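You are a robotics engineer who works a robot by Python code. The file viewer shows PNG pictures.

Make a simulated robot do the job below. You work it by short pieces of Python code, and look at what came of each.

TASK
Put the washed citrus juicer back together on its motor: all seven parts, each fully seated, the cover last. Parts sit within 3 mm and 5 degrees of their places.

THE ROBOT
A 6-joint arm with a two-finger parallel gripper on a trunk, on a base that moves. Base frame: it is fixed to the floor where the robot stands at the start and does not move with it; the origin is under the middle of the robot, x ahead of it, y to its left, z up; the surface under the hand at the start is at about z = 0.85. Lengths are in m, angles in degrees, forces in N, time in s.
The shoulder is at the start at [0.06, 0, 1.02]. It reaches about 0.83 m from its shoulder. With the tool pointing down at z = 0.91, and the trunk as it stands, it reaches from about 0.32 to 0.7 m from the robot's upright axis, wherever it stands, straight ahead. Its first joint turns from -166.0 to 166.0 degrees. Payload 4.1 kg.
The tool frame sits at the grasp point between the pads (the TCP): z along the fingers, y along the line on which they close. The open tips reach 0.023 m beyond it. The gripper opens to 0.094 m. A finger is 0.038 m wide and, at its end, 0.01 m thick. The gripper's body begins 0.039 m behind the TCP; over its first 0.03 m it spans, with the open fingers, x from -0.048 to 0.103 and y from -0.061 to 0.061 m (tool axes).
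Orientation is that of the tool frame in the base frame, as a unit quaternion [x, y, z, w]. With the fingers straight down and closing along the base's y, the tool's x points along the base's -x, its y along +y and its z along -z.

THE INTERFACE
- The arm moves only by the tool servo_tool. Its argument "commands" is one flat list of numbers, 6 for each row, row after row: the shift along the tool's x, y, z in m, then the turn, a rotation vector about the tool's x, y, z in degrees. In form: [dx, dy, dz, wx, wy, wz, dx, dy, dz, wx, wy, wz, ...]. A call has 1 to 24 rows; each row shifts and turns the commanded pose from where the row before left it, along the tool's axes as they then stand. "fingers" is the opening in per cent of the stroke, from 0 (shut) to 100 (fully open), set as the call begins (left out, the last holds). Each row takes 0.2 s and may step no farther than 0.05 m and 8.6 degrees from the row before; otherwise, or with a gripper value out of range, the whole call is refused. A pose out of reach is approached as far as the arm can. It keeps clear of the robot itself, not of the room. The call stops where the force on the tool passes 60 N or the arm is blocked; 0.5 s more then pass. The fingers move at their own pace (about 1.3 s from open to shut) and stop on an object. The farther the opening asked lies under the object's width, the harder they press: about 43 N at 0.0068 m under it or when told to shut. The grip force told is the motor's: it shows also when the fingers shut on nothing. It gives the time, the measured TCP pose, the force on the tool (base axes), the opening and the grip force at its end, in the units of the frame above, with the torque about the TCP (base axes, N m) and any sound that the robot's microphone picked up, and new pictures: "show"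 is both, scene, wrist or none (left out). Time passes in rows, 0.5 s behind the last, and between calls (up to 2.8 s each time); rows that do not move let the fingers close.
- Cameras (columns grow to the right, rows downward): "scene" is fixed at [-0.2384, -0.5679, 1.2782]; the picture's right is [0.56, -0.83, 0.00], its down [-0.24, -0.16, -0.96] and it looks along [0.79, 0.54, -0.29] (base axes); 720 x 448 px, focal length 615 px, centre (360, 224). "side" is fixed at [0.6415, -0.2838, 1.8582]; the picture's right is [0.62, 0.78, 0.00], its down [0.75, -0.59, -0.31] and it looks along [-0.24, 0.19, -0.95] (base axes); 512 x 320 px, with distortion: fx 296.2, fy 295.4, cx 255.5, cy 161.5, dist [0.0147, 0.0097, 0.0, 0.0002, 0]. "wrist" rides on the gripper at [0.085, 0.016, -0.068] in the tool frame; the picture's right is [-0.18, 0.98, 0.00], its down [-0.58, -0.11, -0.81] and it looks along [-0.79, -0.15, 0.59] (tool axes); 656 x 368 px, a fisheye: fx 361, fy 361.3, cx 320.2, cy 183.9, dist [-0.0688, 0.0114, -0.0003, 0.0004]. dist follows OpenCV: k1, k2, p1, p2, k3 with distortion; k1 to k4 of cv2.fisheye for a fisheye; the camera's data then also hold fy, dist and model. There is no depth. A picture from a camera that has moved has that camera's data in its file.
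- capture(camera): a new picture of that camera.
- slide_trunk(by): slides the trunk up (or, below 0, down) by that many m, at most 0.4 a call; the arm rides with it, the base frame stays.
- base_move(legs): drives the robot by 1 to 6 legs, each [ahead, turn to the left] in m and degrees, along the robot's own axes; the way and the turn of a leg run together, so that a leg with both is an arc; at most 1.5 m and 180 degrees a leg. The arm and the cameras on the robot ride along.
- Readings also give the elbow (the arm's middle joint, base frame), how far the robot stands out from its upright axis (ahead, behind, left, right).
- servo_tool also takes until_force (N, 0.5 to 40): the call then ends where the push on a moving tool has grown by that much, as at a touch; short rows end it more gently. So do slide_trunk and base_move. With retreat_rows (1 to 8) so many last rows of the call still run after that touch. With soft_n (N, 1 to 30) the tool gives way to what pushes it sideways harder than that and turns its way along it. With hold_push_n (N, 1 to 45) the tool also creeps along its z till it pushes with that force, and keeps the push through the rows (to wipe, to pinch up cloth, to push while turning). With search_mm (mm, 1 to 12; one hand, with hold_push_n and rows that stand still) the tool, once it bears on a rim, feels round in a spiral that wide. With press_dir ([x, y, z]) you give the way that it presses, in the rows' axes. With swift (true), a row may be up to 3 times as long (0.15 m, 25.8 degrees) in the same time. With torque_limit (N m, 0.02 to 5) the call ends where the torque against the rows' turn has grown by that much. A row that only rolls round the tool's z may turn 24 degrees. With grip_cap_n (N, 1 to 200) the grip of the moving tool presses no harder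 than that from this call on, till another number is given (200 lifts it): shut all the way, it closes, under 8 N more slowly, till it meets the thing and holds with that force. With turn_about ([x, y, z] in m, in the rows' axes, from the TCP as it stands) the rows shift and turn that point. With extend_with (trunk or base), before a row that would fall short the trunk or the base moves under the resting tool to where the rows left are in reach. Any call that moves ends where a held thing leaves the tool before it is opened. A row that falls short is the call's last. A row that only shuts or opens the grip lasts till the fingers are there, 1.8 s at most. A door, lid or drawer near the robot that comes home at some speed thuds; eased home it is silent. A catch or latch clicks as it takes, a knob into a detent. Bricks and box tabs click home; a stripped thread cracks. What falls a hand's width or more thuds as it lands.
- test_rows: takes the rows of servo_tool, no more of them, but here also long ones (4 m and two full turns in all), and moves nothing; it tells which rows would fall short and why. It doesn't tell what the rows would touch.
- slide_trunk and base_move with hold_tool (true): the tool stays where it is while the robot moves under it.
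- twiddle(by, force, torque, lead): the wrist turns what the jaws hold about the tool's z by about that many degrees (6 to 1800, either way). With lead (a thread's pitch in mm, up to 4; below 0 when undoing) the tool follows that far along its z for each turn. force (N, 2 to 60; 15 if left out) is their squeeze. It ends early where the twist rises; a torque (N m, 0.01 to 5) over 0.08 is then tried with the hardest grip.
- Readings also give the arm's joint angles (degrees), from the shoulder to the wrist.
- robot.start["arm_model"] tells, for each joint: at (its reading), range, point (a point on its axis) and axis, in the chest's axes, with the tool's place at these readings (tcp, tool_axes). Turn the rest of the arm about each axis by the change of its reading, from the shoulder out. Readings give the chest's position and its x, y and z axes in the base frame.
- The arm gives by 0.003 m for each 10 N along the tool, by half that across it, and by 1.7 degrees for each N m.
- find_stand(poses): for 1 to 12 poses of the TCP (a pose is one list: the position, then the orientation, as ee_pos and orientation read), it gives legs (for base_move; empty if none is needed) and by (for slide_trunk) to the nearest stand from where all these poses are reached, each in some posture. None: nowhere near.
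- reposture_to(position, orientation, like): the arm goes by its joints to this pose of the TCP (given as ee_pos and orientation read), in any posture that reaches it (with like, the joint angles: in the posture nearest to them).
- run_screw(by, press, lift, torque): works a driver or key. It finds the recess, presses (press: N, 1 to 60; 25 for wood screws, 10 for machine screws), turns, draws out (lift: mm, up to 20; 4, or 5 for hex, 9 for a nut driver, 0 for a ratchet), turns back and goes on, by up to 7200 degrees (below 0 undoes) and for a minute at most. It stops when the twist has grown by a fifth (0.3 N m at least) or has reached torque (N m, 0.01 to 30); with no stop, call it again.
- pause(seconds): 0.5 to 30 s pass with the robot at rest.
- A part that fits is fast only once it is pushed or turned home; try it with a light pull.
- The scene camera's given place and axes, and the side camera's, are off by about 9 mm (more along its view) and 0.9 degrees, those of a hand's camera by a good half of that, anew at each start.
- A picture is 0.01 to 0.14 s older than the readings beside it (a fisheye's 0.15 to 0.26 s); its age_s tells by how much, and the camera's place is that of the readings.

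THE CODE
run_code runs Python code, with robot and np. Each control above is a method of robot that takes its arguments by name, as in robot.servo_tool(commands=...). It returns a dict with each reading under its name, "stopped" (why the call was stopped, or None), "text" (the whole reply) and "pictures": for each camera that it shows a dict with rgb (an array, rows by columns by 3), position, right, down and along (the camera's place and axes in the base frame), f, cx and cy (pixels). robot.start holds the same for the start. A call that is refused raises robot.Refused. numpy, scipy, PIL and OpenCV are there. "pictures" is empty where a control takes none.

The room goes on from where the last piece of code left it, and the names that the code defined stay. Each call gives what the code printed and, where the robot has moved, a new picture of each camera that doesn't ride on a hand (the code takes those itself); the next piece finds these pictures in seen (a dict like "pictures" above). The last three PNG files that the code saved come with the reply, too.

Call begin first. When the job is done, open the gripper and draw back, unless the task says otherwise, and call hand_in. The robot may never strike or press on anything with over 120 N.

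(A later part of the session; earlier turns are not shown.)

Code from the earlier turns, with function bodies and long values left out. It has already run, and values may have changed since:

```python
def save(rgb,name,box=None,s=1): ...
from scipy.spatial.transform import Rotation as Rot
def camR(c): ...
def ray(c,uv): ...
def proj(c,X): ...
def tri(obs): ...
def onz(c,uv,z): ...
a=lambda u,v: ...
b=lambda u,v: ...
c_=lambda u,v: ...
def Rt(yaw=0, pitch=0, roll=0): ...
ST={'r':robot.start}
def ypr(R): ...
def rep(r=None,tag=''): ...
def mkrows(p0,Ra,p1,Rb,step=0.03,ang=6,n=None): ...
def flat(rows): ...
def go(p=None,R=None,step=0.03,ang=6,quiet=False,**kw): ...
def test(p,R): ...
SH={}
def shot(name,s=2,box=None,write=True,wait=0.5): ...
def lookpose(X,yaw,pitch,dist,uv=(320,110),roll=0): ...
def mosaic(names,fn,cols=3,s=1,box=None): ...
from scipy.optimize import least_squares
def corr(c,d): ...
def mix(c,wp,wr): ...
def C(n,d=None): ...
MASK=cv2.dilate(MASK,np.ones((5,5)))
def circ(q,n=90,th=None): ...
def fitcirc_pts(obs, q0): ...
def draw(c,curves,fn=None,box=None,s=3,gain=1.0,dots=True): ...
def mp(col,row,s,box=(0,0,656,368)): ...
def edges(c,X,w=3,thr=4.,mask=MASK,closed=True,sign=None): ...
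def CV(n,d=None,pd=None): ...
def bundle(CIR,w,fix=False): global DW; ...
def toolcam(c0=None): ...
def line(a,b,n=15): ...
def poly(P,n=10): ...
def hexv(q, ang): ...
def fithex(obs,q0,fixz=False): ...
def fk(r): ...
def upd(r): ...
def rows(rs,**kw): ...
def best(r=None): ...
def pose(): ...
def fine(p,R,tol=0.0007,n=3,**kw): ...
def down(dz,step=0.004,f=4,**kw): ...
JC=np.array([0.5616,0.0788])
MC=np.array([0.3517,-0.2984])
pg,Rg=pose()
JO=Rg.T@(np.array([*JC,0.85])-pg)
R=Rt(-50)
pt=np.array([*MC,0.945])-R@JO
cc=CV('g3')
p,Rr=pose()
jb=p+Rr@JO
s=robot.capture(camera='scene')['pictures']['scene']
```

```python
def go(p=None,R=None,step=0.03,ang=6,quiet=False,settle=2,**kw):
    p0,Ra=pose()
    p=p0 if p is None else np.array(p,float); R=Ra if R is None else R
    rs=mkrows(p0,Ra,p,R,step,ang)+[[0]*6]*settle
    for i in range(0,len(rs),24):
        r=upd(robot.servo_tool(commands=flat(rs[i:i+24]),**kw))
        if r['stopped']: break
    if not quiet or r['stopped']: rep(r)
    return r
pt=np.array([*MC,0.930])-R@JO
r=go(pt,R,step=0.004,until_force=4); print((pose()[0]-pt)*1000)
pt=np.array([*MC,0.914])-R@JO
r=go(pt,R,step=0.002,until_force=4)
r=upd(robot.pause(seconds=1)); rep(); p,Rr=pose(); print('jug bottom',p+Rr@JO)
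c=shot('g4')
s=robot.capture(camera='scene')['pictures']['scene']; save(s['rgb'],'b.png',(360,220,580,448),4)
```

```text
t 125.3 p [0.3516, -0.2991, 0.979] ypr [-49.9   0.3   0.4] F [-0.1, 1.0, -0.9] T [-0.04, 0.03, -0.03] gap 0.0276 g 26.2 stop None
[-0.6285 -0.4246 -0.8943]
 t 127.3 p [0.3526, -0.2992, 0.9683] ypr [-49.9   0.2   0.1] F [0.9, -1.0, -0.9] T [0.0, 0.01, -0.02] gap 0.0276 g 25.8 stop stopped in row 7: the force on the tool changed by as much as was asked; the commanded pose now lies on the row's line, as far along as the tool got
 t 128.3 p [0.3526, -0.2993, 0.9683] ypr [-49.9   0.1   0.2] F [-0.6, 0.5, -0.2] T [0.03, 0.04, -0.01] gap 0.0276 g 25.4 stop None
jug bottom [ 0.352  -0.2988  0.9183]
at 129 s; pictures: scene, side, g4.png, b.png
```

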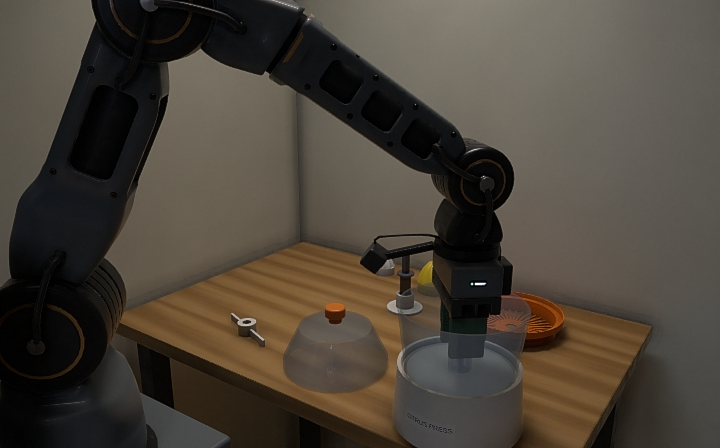

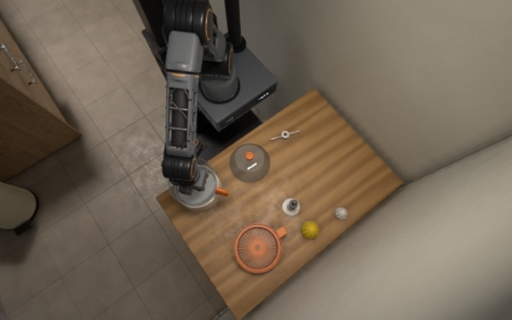

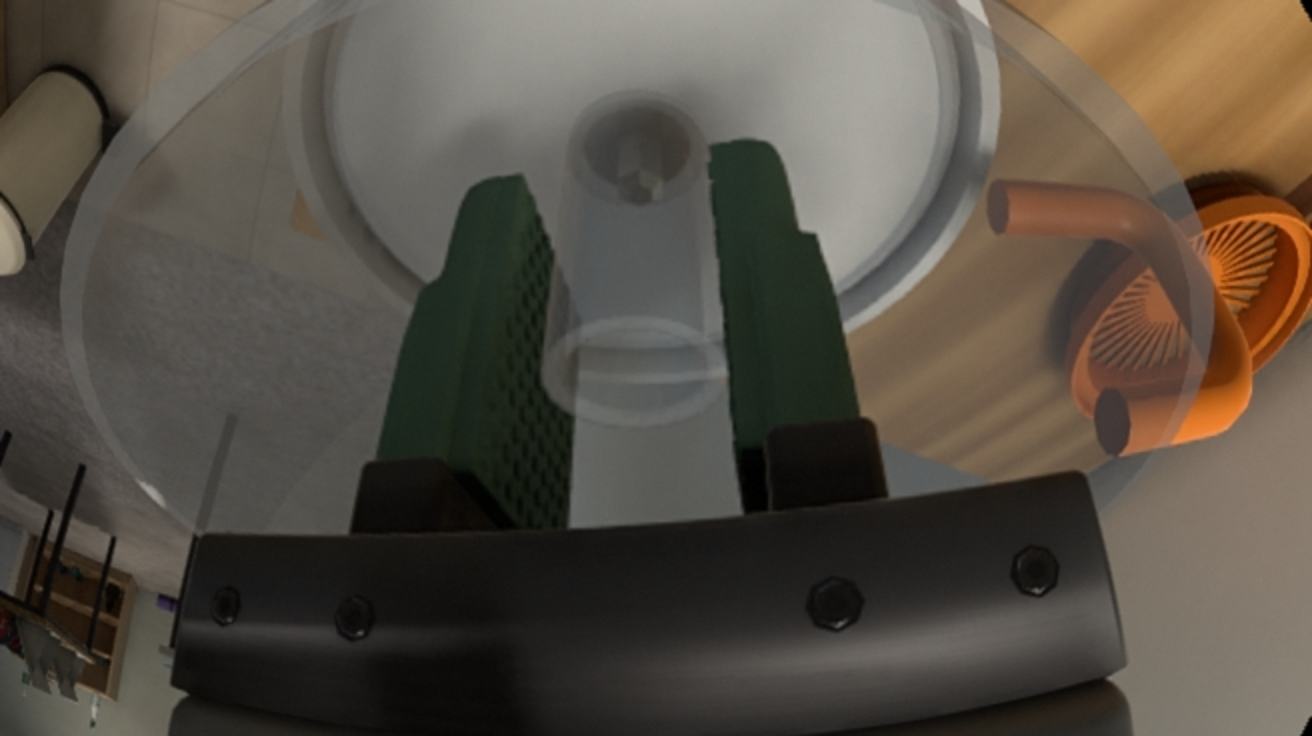

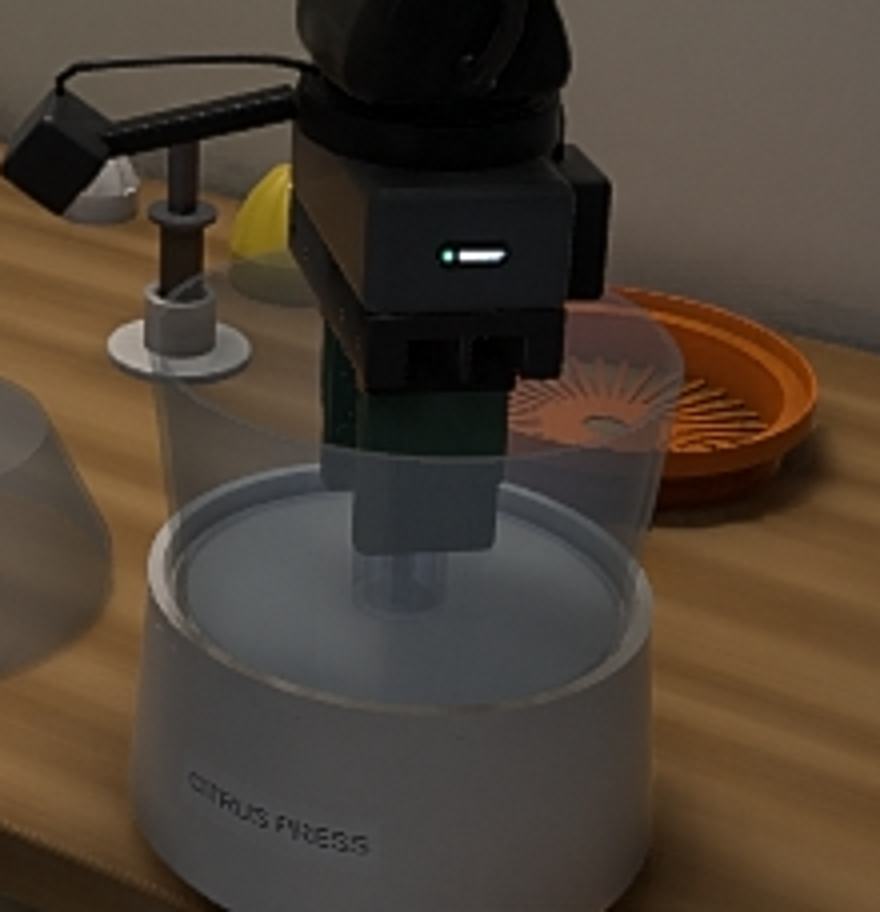

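```python
r=rows([[0]*6],fingers=50); r=rows([[0]*6]); rep()
p,Rr=pose(); r=go(p+[0,0,0.07],Rr,step=0.01)
r=rows([[0]*6],fingers=100)
p,R=lookpose([*MC,0.975],-30,15,0.21); print(p); r=go(p,R); shot('ja',write=False)
p,R=lookpose([*MC,0.975],30,15,0.21); print(p); r=go(p,R,ang=8); shot('jb',write=False)
def fitc(names,q0,w=(3,2),free=(0,1,2,3),mask=MASK,thr=4.,sign=None,n=120):
    q=np.array(q0,float); TH=np.linspace(0,2*np.pi,n,endpoint=False); free=list(free)
    cams=[CV(k) if isinstance(k,str) else k for k in names]
    for ww in w:
        E=[edges(c,circ(q,n),w=ww,mask=mask,thr=thr,sign=sign) for c in cams]
        def f(x):
            qq=q.copy(); qq[free]=x
            return np.concatenate([np.sum((proj(c,circ(qq,th=TH[e[:,0].astype(int)]))-e[:,1:3])*e[:,3:5],1) for c,e in zip(cams,E) if len(e)])
        s=least_squares(f,q[free],x_scale=0.001,loss='cauchy',f_scale=0.5); q[free]=s.x
    return q,round(float(np.median(np.abs(s.fun))),2),len(s.fun)
print('jug rim',fitc(['ja','jb'],[*MC,0.9993,0.0729]))
print('tube',fitc(['ja','jb'],[*MC,0.972,0.0116]))
print('motor',fitc(['ja','jb'],[*MC,0.9252,0.0712]))
draw(CV('ja'),[circ([*MC,0.9993,0.0729]),circ([*MC,0.972,0.0116],30)],'a.png',s=2)
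SPC=np.array([0.5894,-0.0894]); R=Rt(25.35)
r=go([0.45,-0.2,1.07],R,fingers=40)
r=go([*SPC,1.01],R)
r=go([*SPC,0.98],R,step=0.01); fine([*SPC,0.98],R)
c=shot('sp0',write=False)
draw(CV('sp0'),[poly(hexv([*SPC,0.950,0.0069],25.35),5),circ([*SPC,0.9142,0.0146],40)],'b.png',s=4,box=(180,0,480,240),gain=1.5);
```

```text
t 130.1 p [0.3526, -0.2993, 0.9682] ypr [-49.9   0.1   0.2] F [0.7, 0.5, -0.8] T [-0.03, 0.05, 0.0] gap 0.0473 g 0.0 stop None
 t 132.2 p [0.3518, -0.2968, 1.039] ypr [-49.9   0.1   0.2] F [-0.3, 0.0, 0.3] T [0.02, 0.0, -0.01] gap 0.0473 g 0.1 stop None
[ 0.3327 -0.2755  1.0739]
 t 134.7 p [0.334, -0.2768, 1.0741] ypr [-30.1  14.9  -0.2] F [0.0, 0.1, -1.4] T [-0.01, 0.0, -0.01] gap 0.0935 g 0.0 stop None
[ 0.3224 -0.3034  1.0739]
 t 137.3 p [0.3213, -0.3032, 1.0724] ypr [30.2 14.9  0.2] F [0.2, -0.6, 0.4] T [-0.04, 0.01, 0.02] gap 0.0935 g 0.1 stop None
jug rim (array([ 0.3515, -0.2994,  0.9969,  0.0735]), 0.16, 152)
tube (array([ 0.3509, -0.2982,  0.9713,  0.0117]), 0.34, 172)
motor (array([ 0.3518, -0.2986,  0.9231,  0.0716]), 0.17, 185)
 t 139.9 p [0.4518, -0.1983, 1.0693] ypr [25.3  0.  -0.1] F [-0.3, -0.6, 0.3] T [-0.02, -0.02, -0.01] gap 0.0456 g 0.0 stop None
 t 141.9 p [0.5861, -0.0887, 1.01] ypr [25.3  0.  -0.1] F [0.4, 0.1, -0.3] T [0.02, -0.01, 0.01] gap 0.0386 g 0.0 stop None
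 t 143.2 p [0.591, -0.0924, 0.981] ypr [25.3 -0.1 -0.1] F [0.1, 0.5, 0.3] T [0.0, -0.01, 0.03] gap 0.0386 g 0.1 stop None
  fine err mm [-0.1 -0.8  0.4] ypr [25.2 -0.   0.2]
at 146 s; pictures: scene, side, a.png, b.png
```

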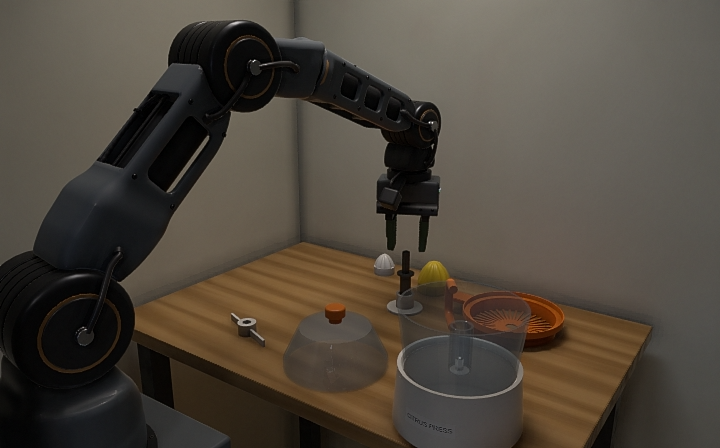

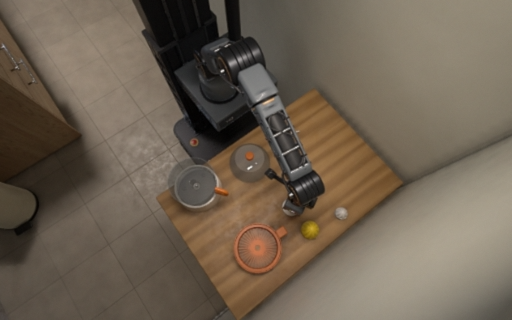

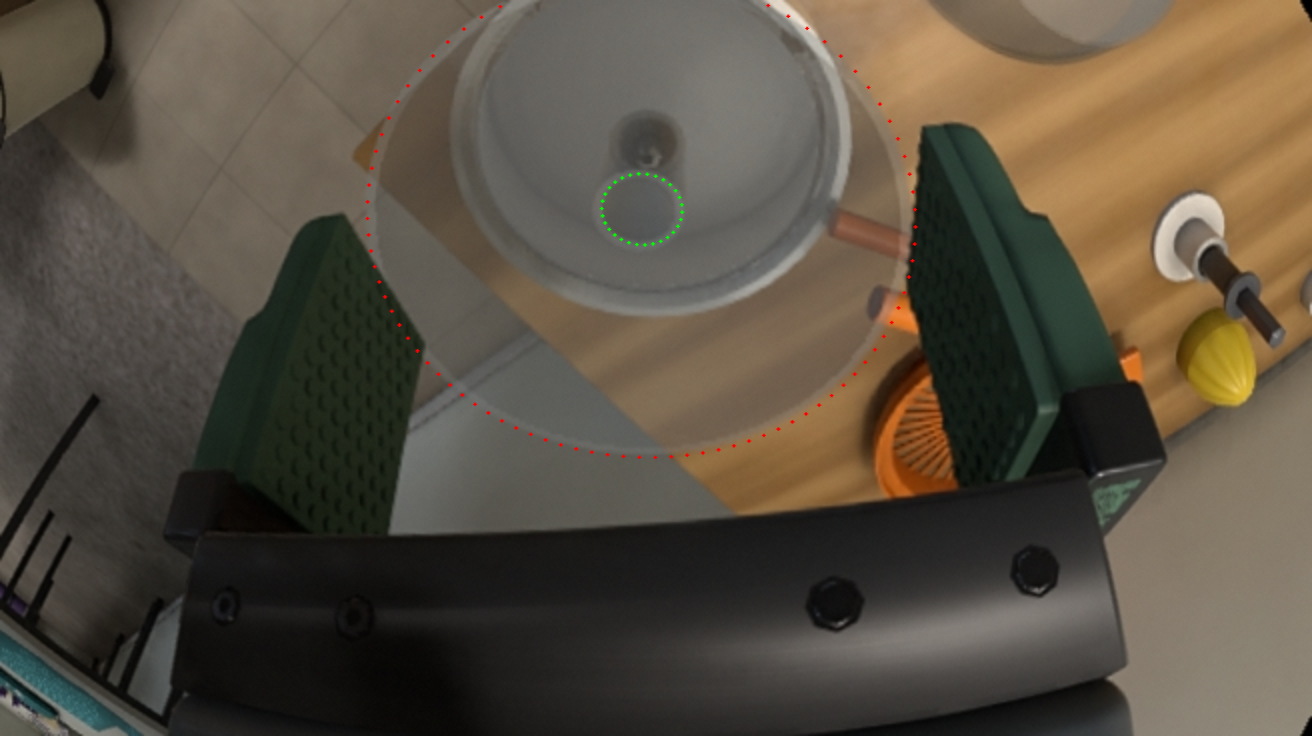

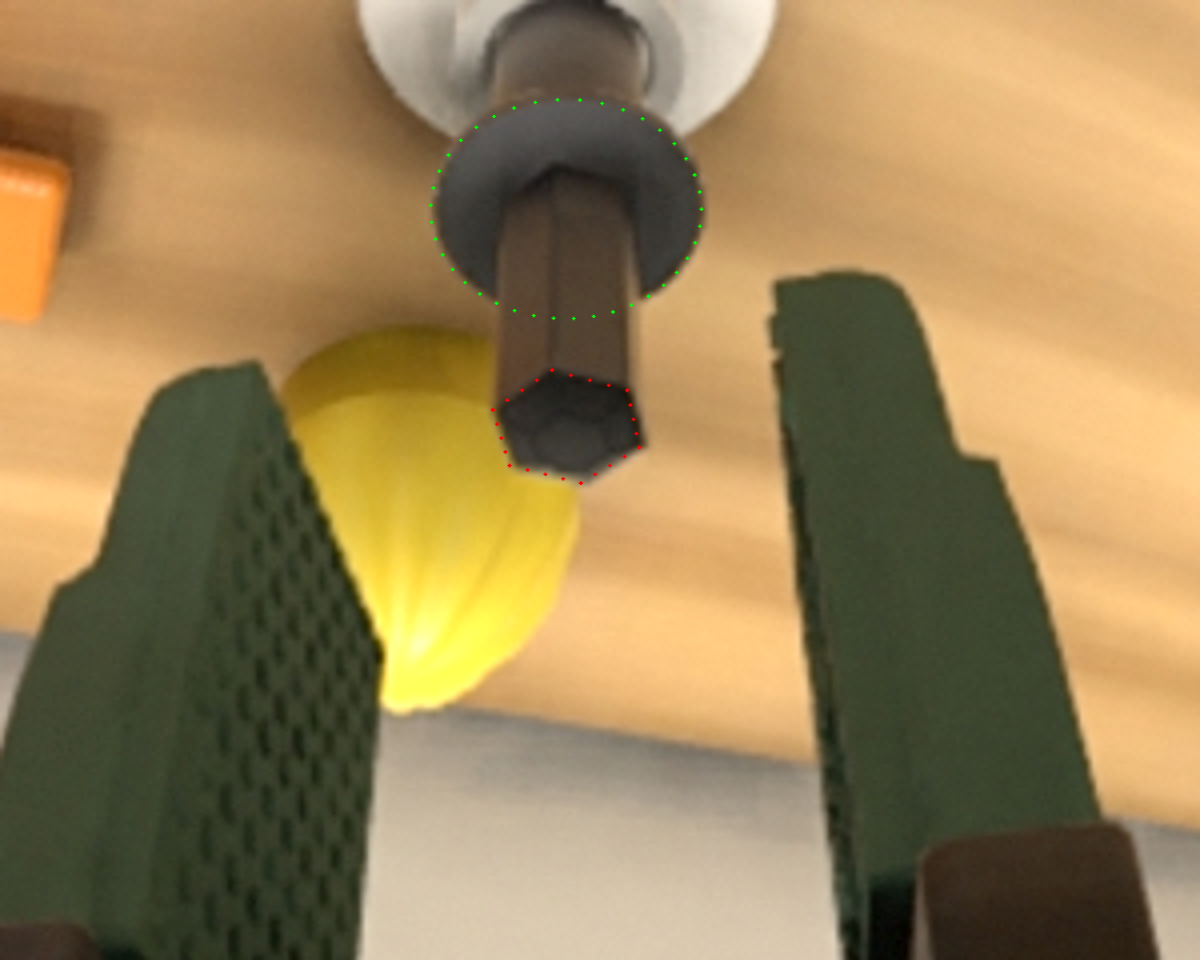

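```python
CMD={'p':np.array([*SPC,0.98]),'R':Rt(25.35)}
def sync(): CMD['p'],CMD['R']=pose()
def go(p=None,R=None,step=0.03,ang=6,quiet=False,settle=1,**kw):
    p0,Ra=CMD['p'],CMD['R']
    if np.linalg.norm(p0-pose()[0])>0.009: sync(); p0,Ra=CMD['p'],CMD['R']
    p=p0 if p is None else np.array(p,float); R=Ra if R is None else R
    rs=mkrows(p0,Ra,p,R,step,ang)+[[0]*6]*settle
    CMD['p'],CMD['R']=p.copy(),R.copy()
    for i in range(0,len(rs),24):
        r=upd(robot.servo_tool(commands=flat(rs[i:i+24]),**kw))
        if r['stopped'] or 'out of reach' in r['text']: sync(); break
    if not quiet or r['stopped']: rep(r)
    return r
def fine(p=None,R=None,tol=0.0007,n=3,**kw):
    p=CMD['p'] if p is None else np.array(p,float); R=CMD['R'] if R is None else R
    go(p,R,step=0.005,quiet=True,**kw)
    for i in range(n):
        p0,Ra=pose()
        if np.linalg.norm(p-p0)<tol and np.degrees(Rot.from_matrix(Ra.T@R).magnitude())<0.35: break
        r=rows([list(0.7*np.array(x)) for x in mkrows(p0,Ra,p,R,0.01,3)]+[[0]*6],**kw)
        if r['stopped']: sync(); rep(); break
    p0,Ra=pose(); print('  fine err mm',((p0-p)*1000).round(1),'ypr',ypr(Ra).round(1))
def grip(f,cap=None):
    kw={'grip_cap_n':cap} if cap else {}
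    rows([[0]*6],fingers=f,**kw); r=rows([[0]*6]*2); rep(tag='grip'); return r
r=go([*SPC,0.943],step=0.004,until_force=4); fine(until_force=4)
grip(0,35)
pg,Rg=pose()
r=go([*SPC,0.99],step=0.004,until_force=6)
c=shot('sp1',write=False)
s=robot.capture(camera='scene')['pictures']['scene']; save(s['rgb'],'b.png',(350,200,470,330),7)
tc=toolcam(c); FL=Rg.T@(np.array([*SPC,0.9142])-pg); print(FL)
draw(tc,[circ([*FL,0.0146],40)],'a.png',s=4,box=(180,0,480,270),gain=1.5);
```

```text
t 147.9 p [0.5905, -0.0898, 0.9433] ypr [25.4  0.   0. ] F [-0.5, -0.5, 0.2] T [0.02, -0.01, -0.02] gap 0.0386 g 0.2 stop None
  fine err mm [-1.1 -0.4 -0.2] ypr [25.4 -0.  -0.1]
grip t 152.4 p [0.5881, -0.0897, 0.943] ypr [25.4  0.   0. ] F [-0.9, 0.6, 0.0] T [0.02, 0.02, -0.02] gap 0.0117 g 34.5 stop None
 t 155.2 p [0.5888, -0.0889, 0.9883] ypr [25.4  0.   0. ] F [0.5, -0.3, 0.5] T [0.0, -0.02, 0.0] gap 0.0117 g 34.9 stop None
[-0.001  -0.0001  0.0285]
at 156 s; pictures: scene, side, b.png, a.png
```

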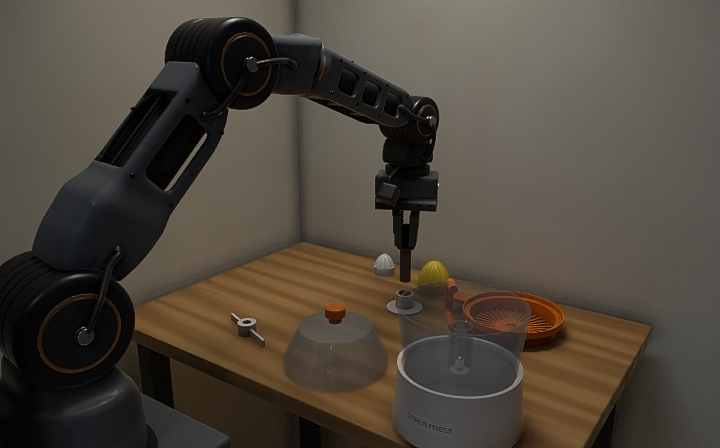

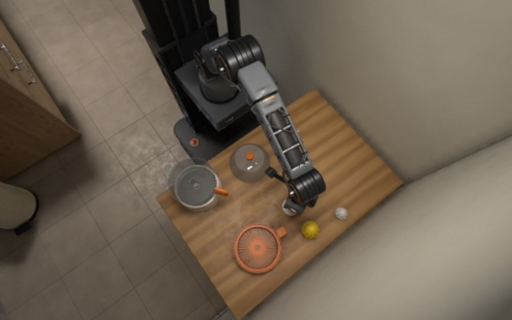

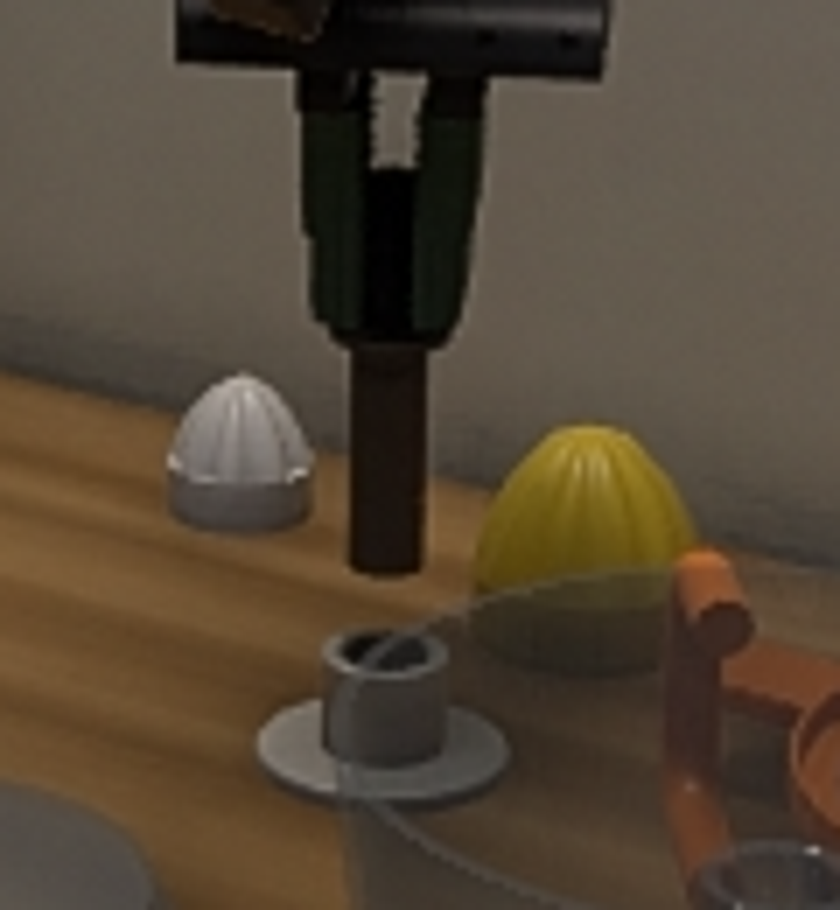

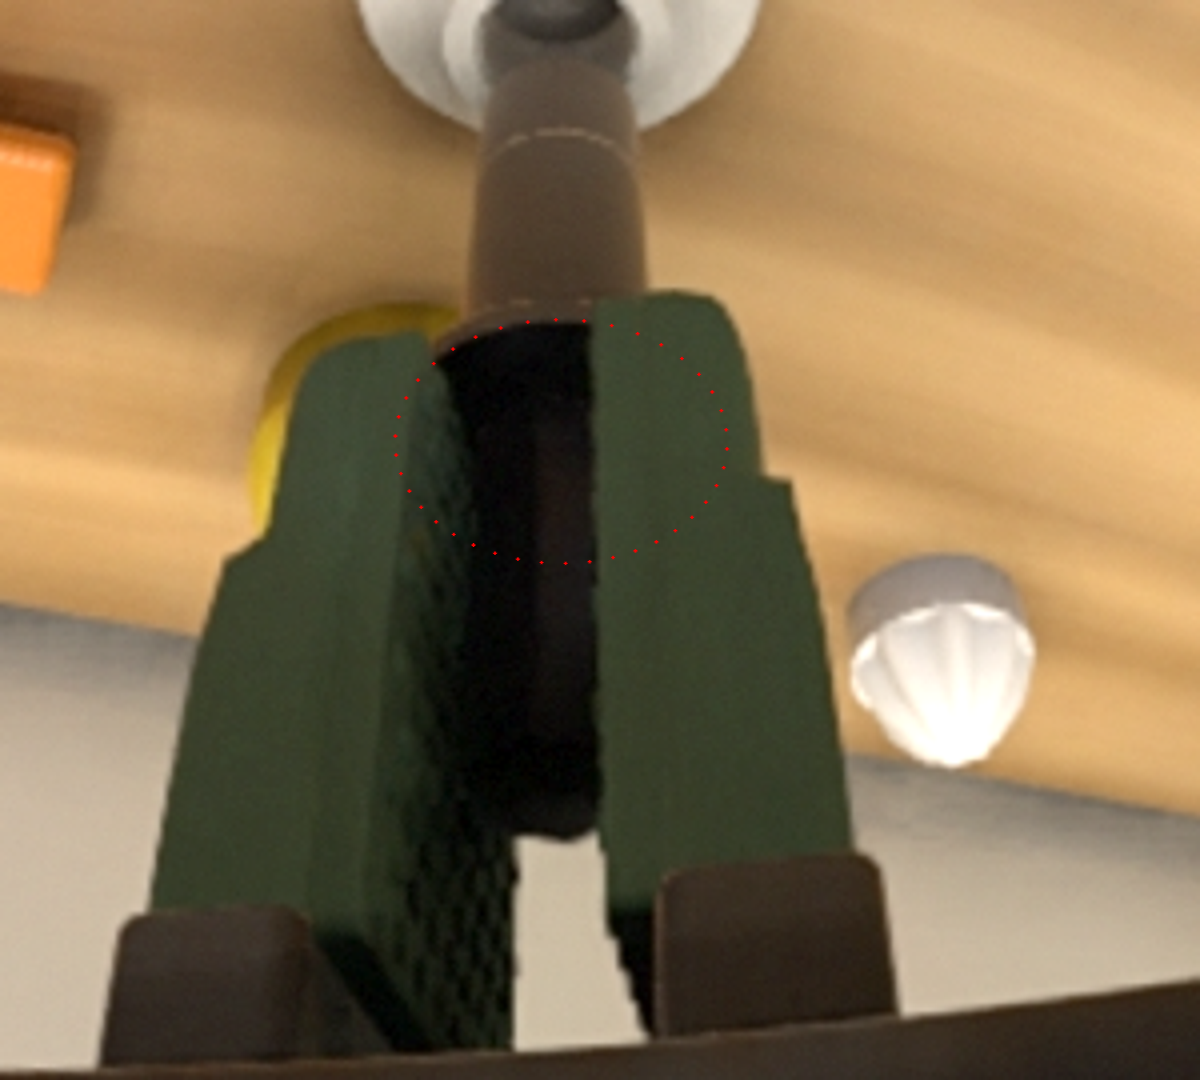

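```python
r=go([*SPC,1.125],step=0.02)
r=go([*MC,1.125],Rt(0.3),step=0.025)
SO=np.array([-0.001,0,0.09]); R=Rt(0.3)
TC=np.array([0.3515,-0.2986])
r=go(np.array([*TC,0.985])-R@SO,R,step=0.01); fine()
c=shot('sp2',write=False); cc=CV('sp2'); p,Rr=pose(); b_=p+Rr@SO
draw(cc,[circ([*b_,0.0095],40),circ([*TC,0.972,0.0116],40),circ([*TC,0.972,0.0138],40)],'a.png',s=6,box=(230,0,410,150),gain=1.5)
s=robot.capture(camera='scene')['pictures']['scene']; SH['sc_sp2']=s; save(s['rgb'],'b.png',(400,230,530,390),7)
```

```text
t 157.6 p [0.5884, -0.0892, 1.1222] ypr [25.4  0.   0. ] F [0.7, -0.3, 0.0] T [-0.02, -0.02, -0.01] gap 0.0117 g 35.1 stop None
 t 160.6 p [0.3505, -0.298, 1.1221] ypr [ 0.2 -0.1  0.1] F [-0.2, -0.8, -0.8] T [-0.02, 0.01, 0.0] gap 0.0117 g 34.4 stop None
 t 162.2 p [0.3504, -0.2969, 1.0731] ypr [0.2 0.  0. ] F [0.5, -0.3, -1.2] T [0.02, -0.06, 0.02] gap 0.0117 g 35.0 stop None
  fine err mm [-0.4 -1.   0.5] ypr [0.2 0.  0.1]
at 165 s; pictures: scene, side, a.png, b.png
```

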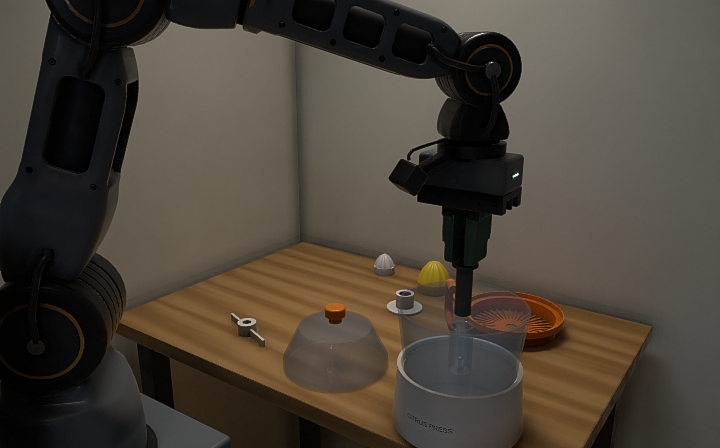

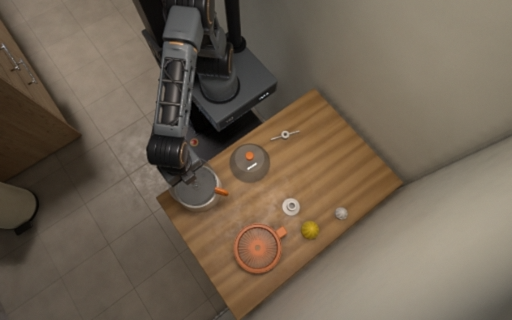

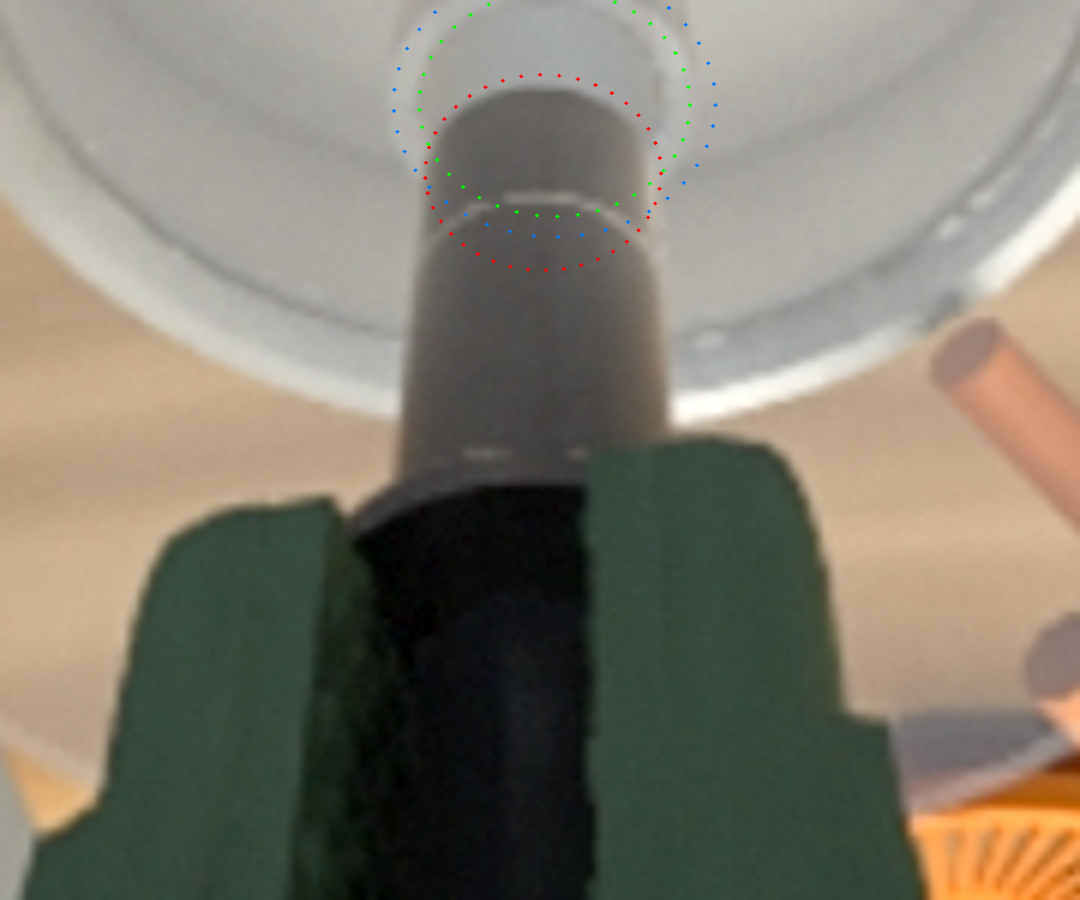

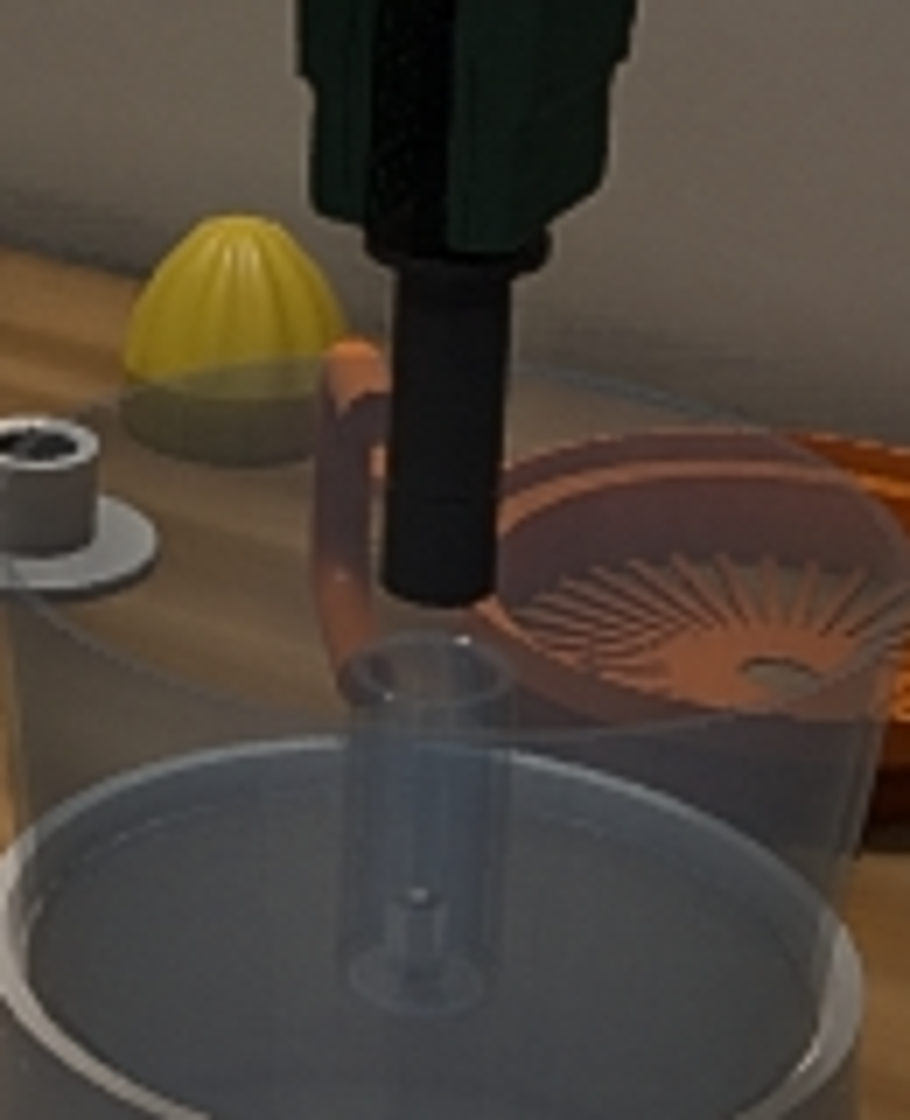

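```python
tc=toolcam(SH['sp2'])
pts=mp(0,0,6,(230,0,410,150))([(428,160),(450,122),(490,95),(535,87),(590,97),(625,122),(643,160)])
def f(q): return [np.hypot(*(onz(tc,uv,0.09)[:2]-q[:2]))-q[2] for uv in pts]
s=least_squares(f,[0,0,0.009],x_scale=0.001); print(s.x,np.array(s.fun)*1000)
SO=np.array([-0.0012,-0.0005,0.09])
fine(np.array([*TC,0.977])-R@SO,R,until_force=3)
r=go(np.array([*MC,0.940])-R@SO,R,step=0.003,until_force=3)
p,Rr=pose(); print('foot',p+Rr@SO)
s=robot.capture(camera='scene')['pictures']['scene']; save(s['rgb'],'b.png',(400,230,530,390),7)
```

```text
[-0.0012 -0.0007  0.0088] [ 0.0613 -0.0449 -0.0191 -0.0706  0.0746  0.094  -0.0953]
  fine err mm [-0.4  0.3  0.5] ypr [0.2 0.  0.1]
 t 170.6 p [0.3499, -0.298, 1.0333] ypr [ 0.5 -0.1 -0.2] F [-0.6, -0.9, 0.1] T [0.01, -0.01, 0.02] gap 0.0117 g 34.7 stop None
foot [ 0.3513 -0.2988  0.9429]
at 171 s; pictures: scene, side, b.png
```

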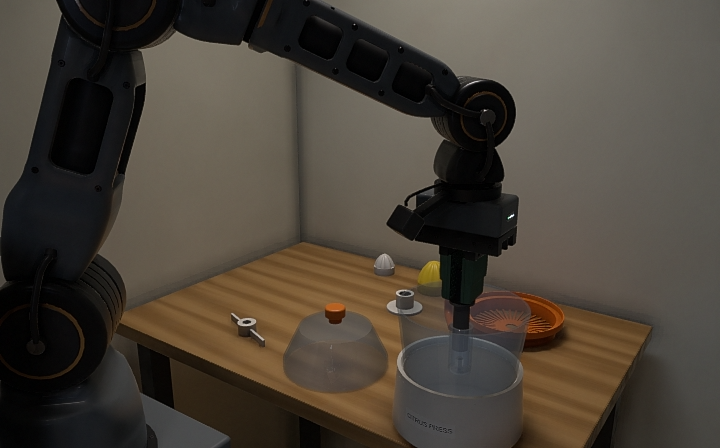

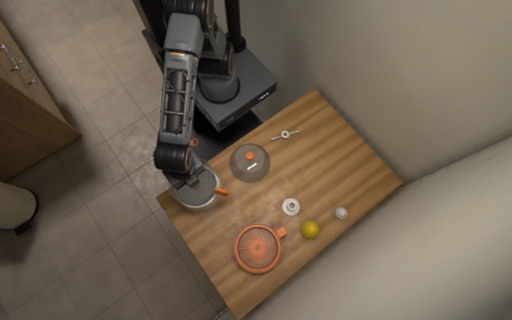

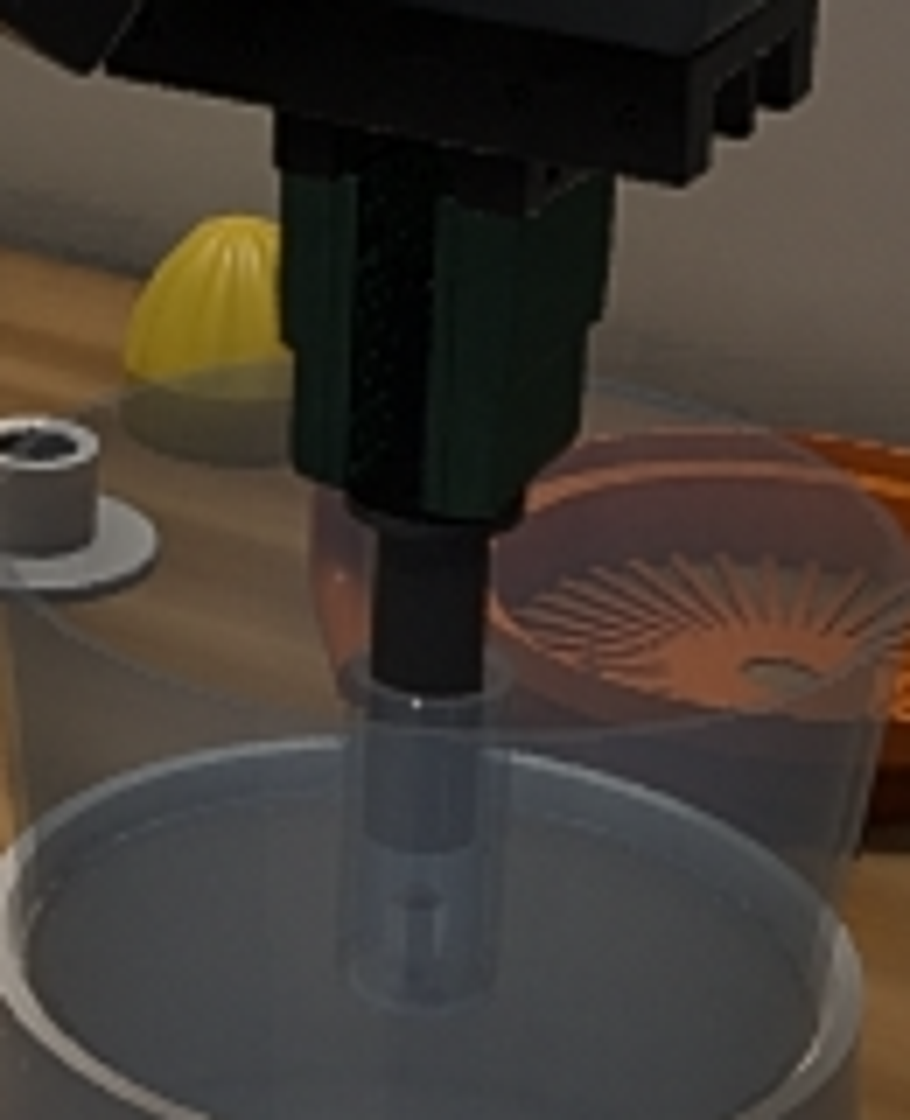

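```python
r=go(np.array([*MC,0.912])-R@SO,R,step=0.0015,until_force=4)
r=upd(robot.pause(seconds=1)); rep()
p,Rr=pose(); print('foot',p+Rr@SO)
s=robot.capture(camera='scene')['pictures']['scene']; save(s['rgb'],'b.png',(400,230,530,390),7)
```

```text
t 175.1 p [0.3513, -0.2981, 1.0059] ypr [ 0.5 -0.3 -0.1] F [0.3, 0.1, 0.6] T [0.02, -0.03, 0.05] gap 0.0117 g 34.2 stop stopped in row 20: the force on the tool changed by as much as was asked; the commanded pose now lies on the row's line, as far along as the tool got
 t 176.1 p [0.3513, -0.2981, 1.0059] ypr [ 0.5 -0.3 -0.1] F [1.1, -0.5, 0.3] T [0.0, -0.02, -0.04] gap 0.0117 g 34.1 stop None
foot [ 0.3525 -0.2988  0.9153]
at 176 s; pictures: scene, side, b.png
```

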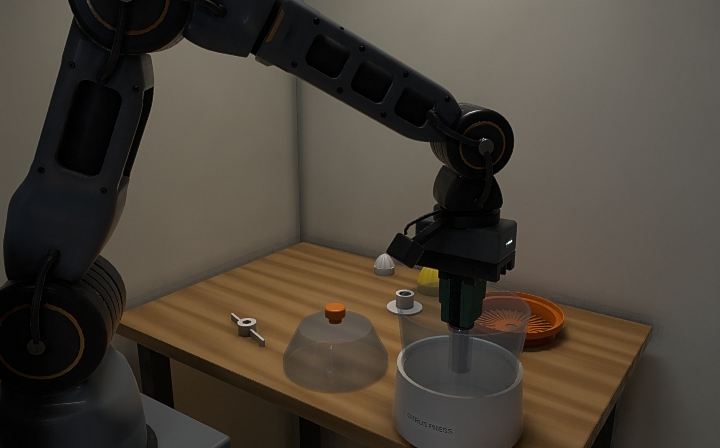

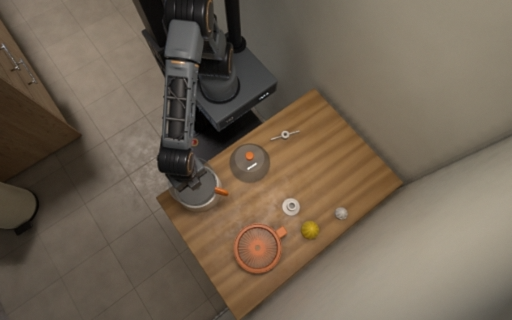

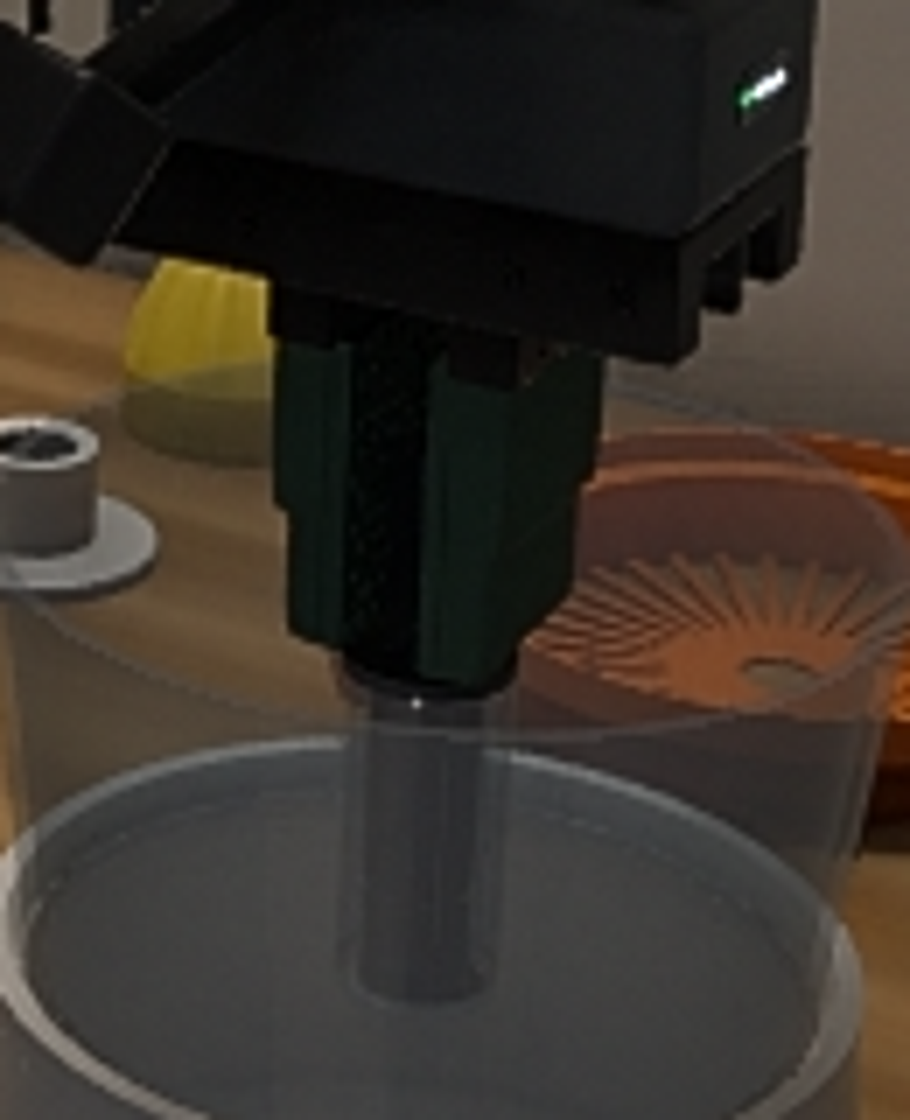

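```python
grip(35)
r=go(CMD['p']+[0,0,0.055],step=0.008)
grip(100)
p,R=lookpose([*MC,1.0],0,25,0.16); print(p); r=go(p,R); shot('sa',write=False)
p,R=lookpose([*MC,1.0],-60,10,0.17); print(p); r=go(p,R,ang=8); shot('sb',write=False)
print('flange',fitc(['sa','sb'],[*MC,0.977,0.0146]))
print('motor',fitc(['sa','sb'],[*MC,0.9252,0.0712]))
print('jug rim',fitc(['sa','sb'],[*MC,0.9993,0.0729]))
ims=[draw(CV(n),[poly(hexv([*MC,1.0128,0.0069],0.3),4),circ([*MC,0.977,0.0146],30)],s=7,box=(260,50,380,180),gain=1.5) for n in ['sa','sb']]
mosaic(ims,'a.png',cols=2)
r=go([0.55,-0.2,1.08],Rt(-90,0))
TAB=np.array([0.632,-0.172,0.878])
p,R=lookpose(TAB,-90,10,0.2); print(p); r=go(p,R); shot('ta',write=False)
p,R=lookpose(TAB,-30,0,0.2); print(p); r=go(p,R,ang=8); shot('tb',write=False)
mosaic(['ta','tb'],'b.png',cols=2,s=5,box=(230,30,430,230))
```

```text
grip t 177.4 p [0.3513, -0.2981, 1.0059] ypr [ 0.5 -0.3 -0.1] F [-0.2, -0.7, -0.5] T [-0.03, -0.01, -0.03] gap 0.0326 g 0.1 stop None
 t 179.1 p [0.3499, -0.2987, 1.0606] ypr [ 0.5 -0.3 -0.1] F [-0.6, -0.4, -0.8] T [0.01, 0.0, 0.01] gap 0.0326 g 0.1 stop None
grip t 181.0 p [0.3499, -0.2988, 1.0606] ypr [ 0.5 -0.3 -0.1] F [0.0, 0.0, -0.3] T [-0.01, -0.01, 0.03] gap 0.0938 g 0.1 stop None
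[ 0.3555 -0.2943  1.0547]
 t 182.5 p [0.3545, -0.2942, 1.0568] ypr [ 0.1 25.2  0. ] F [-0.2, -0.4, 0.5] T [-0.04, 0.04, 0.01] gap 0.0938 g 0.1 stop None
[ 0.3485 -0.2822  1.0622]
 t 185.0 p [0.3478, -0.283, 1.0632] ypr [-60.2  10.2  -0.3] F [0.9, 0.5, -0.2] T [0.0, 0.0, -0.03] gap 0.0938 g 0.1 stop None
flange (array([ 0.3509, -0.2988,  0.9763,  0.0146]), 0.3, 138)
motor (array([ 0.353 , -0.2997,  0.9217,  0.0725]), 0.13, 115)
jug rim (array([ 0.3531, -0.3005,  0.9951,  0.0751]), 0.15, 77)
 t 187.7 p [0.5459, -0.1985, 1.0815] ypr [-89.8  -0.1  -0.1] F [-0.3, 0.8, -0.3] T [-0.01, -0.03, 0.0] gap 0.0938 g 0.0 stop None
[ 0.641  -0.1408  0.9656]
 t 189.5 p [0.6415, -0.141, 0.9675] ypr [-90.1   9.9  -0. ] F [0.3, 0.1, -0.5] T [0.01, 0.02, -0.01] gap 0.0938 g 0.0 stop None
[ 0.5967 -0.1412  0.9589]
 t 191.9 p [0.5957, -0.1403, 0.9587] ypr [-29.8  -0.3  -0.1] F [-0.5, -0.2, -0.7] T [-0.02, 0.01, 0.01] gap 0.0938 g 0.0 stop None
at 192 s; pictures: scene, side, a.png, b.png
```

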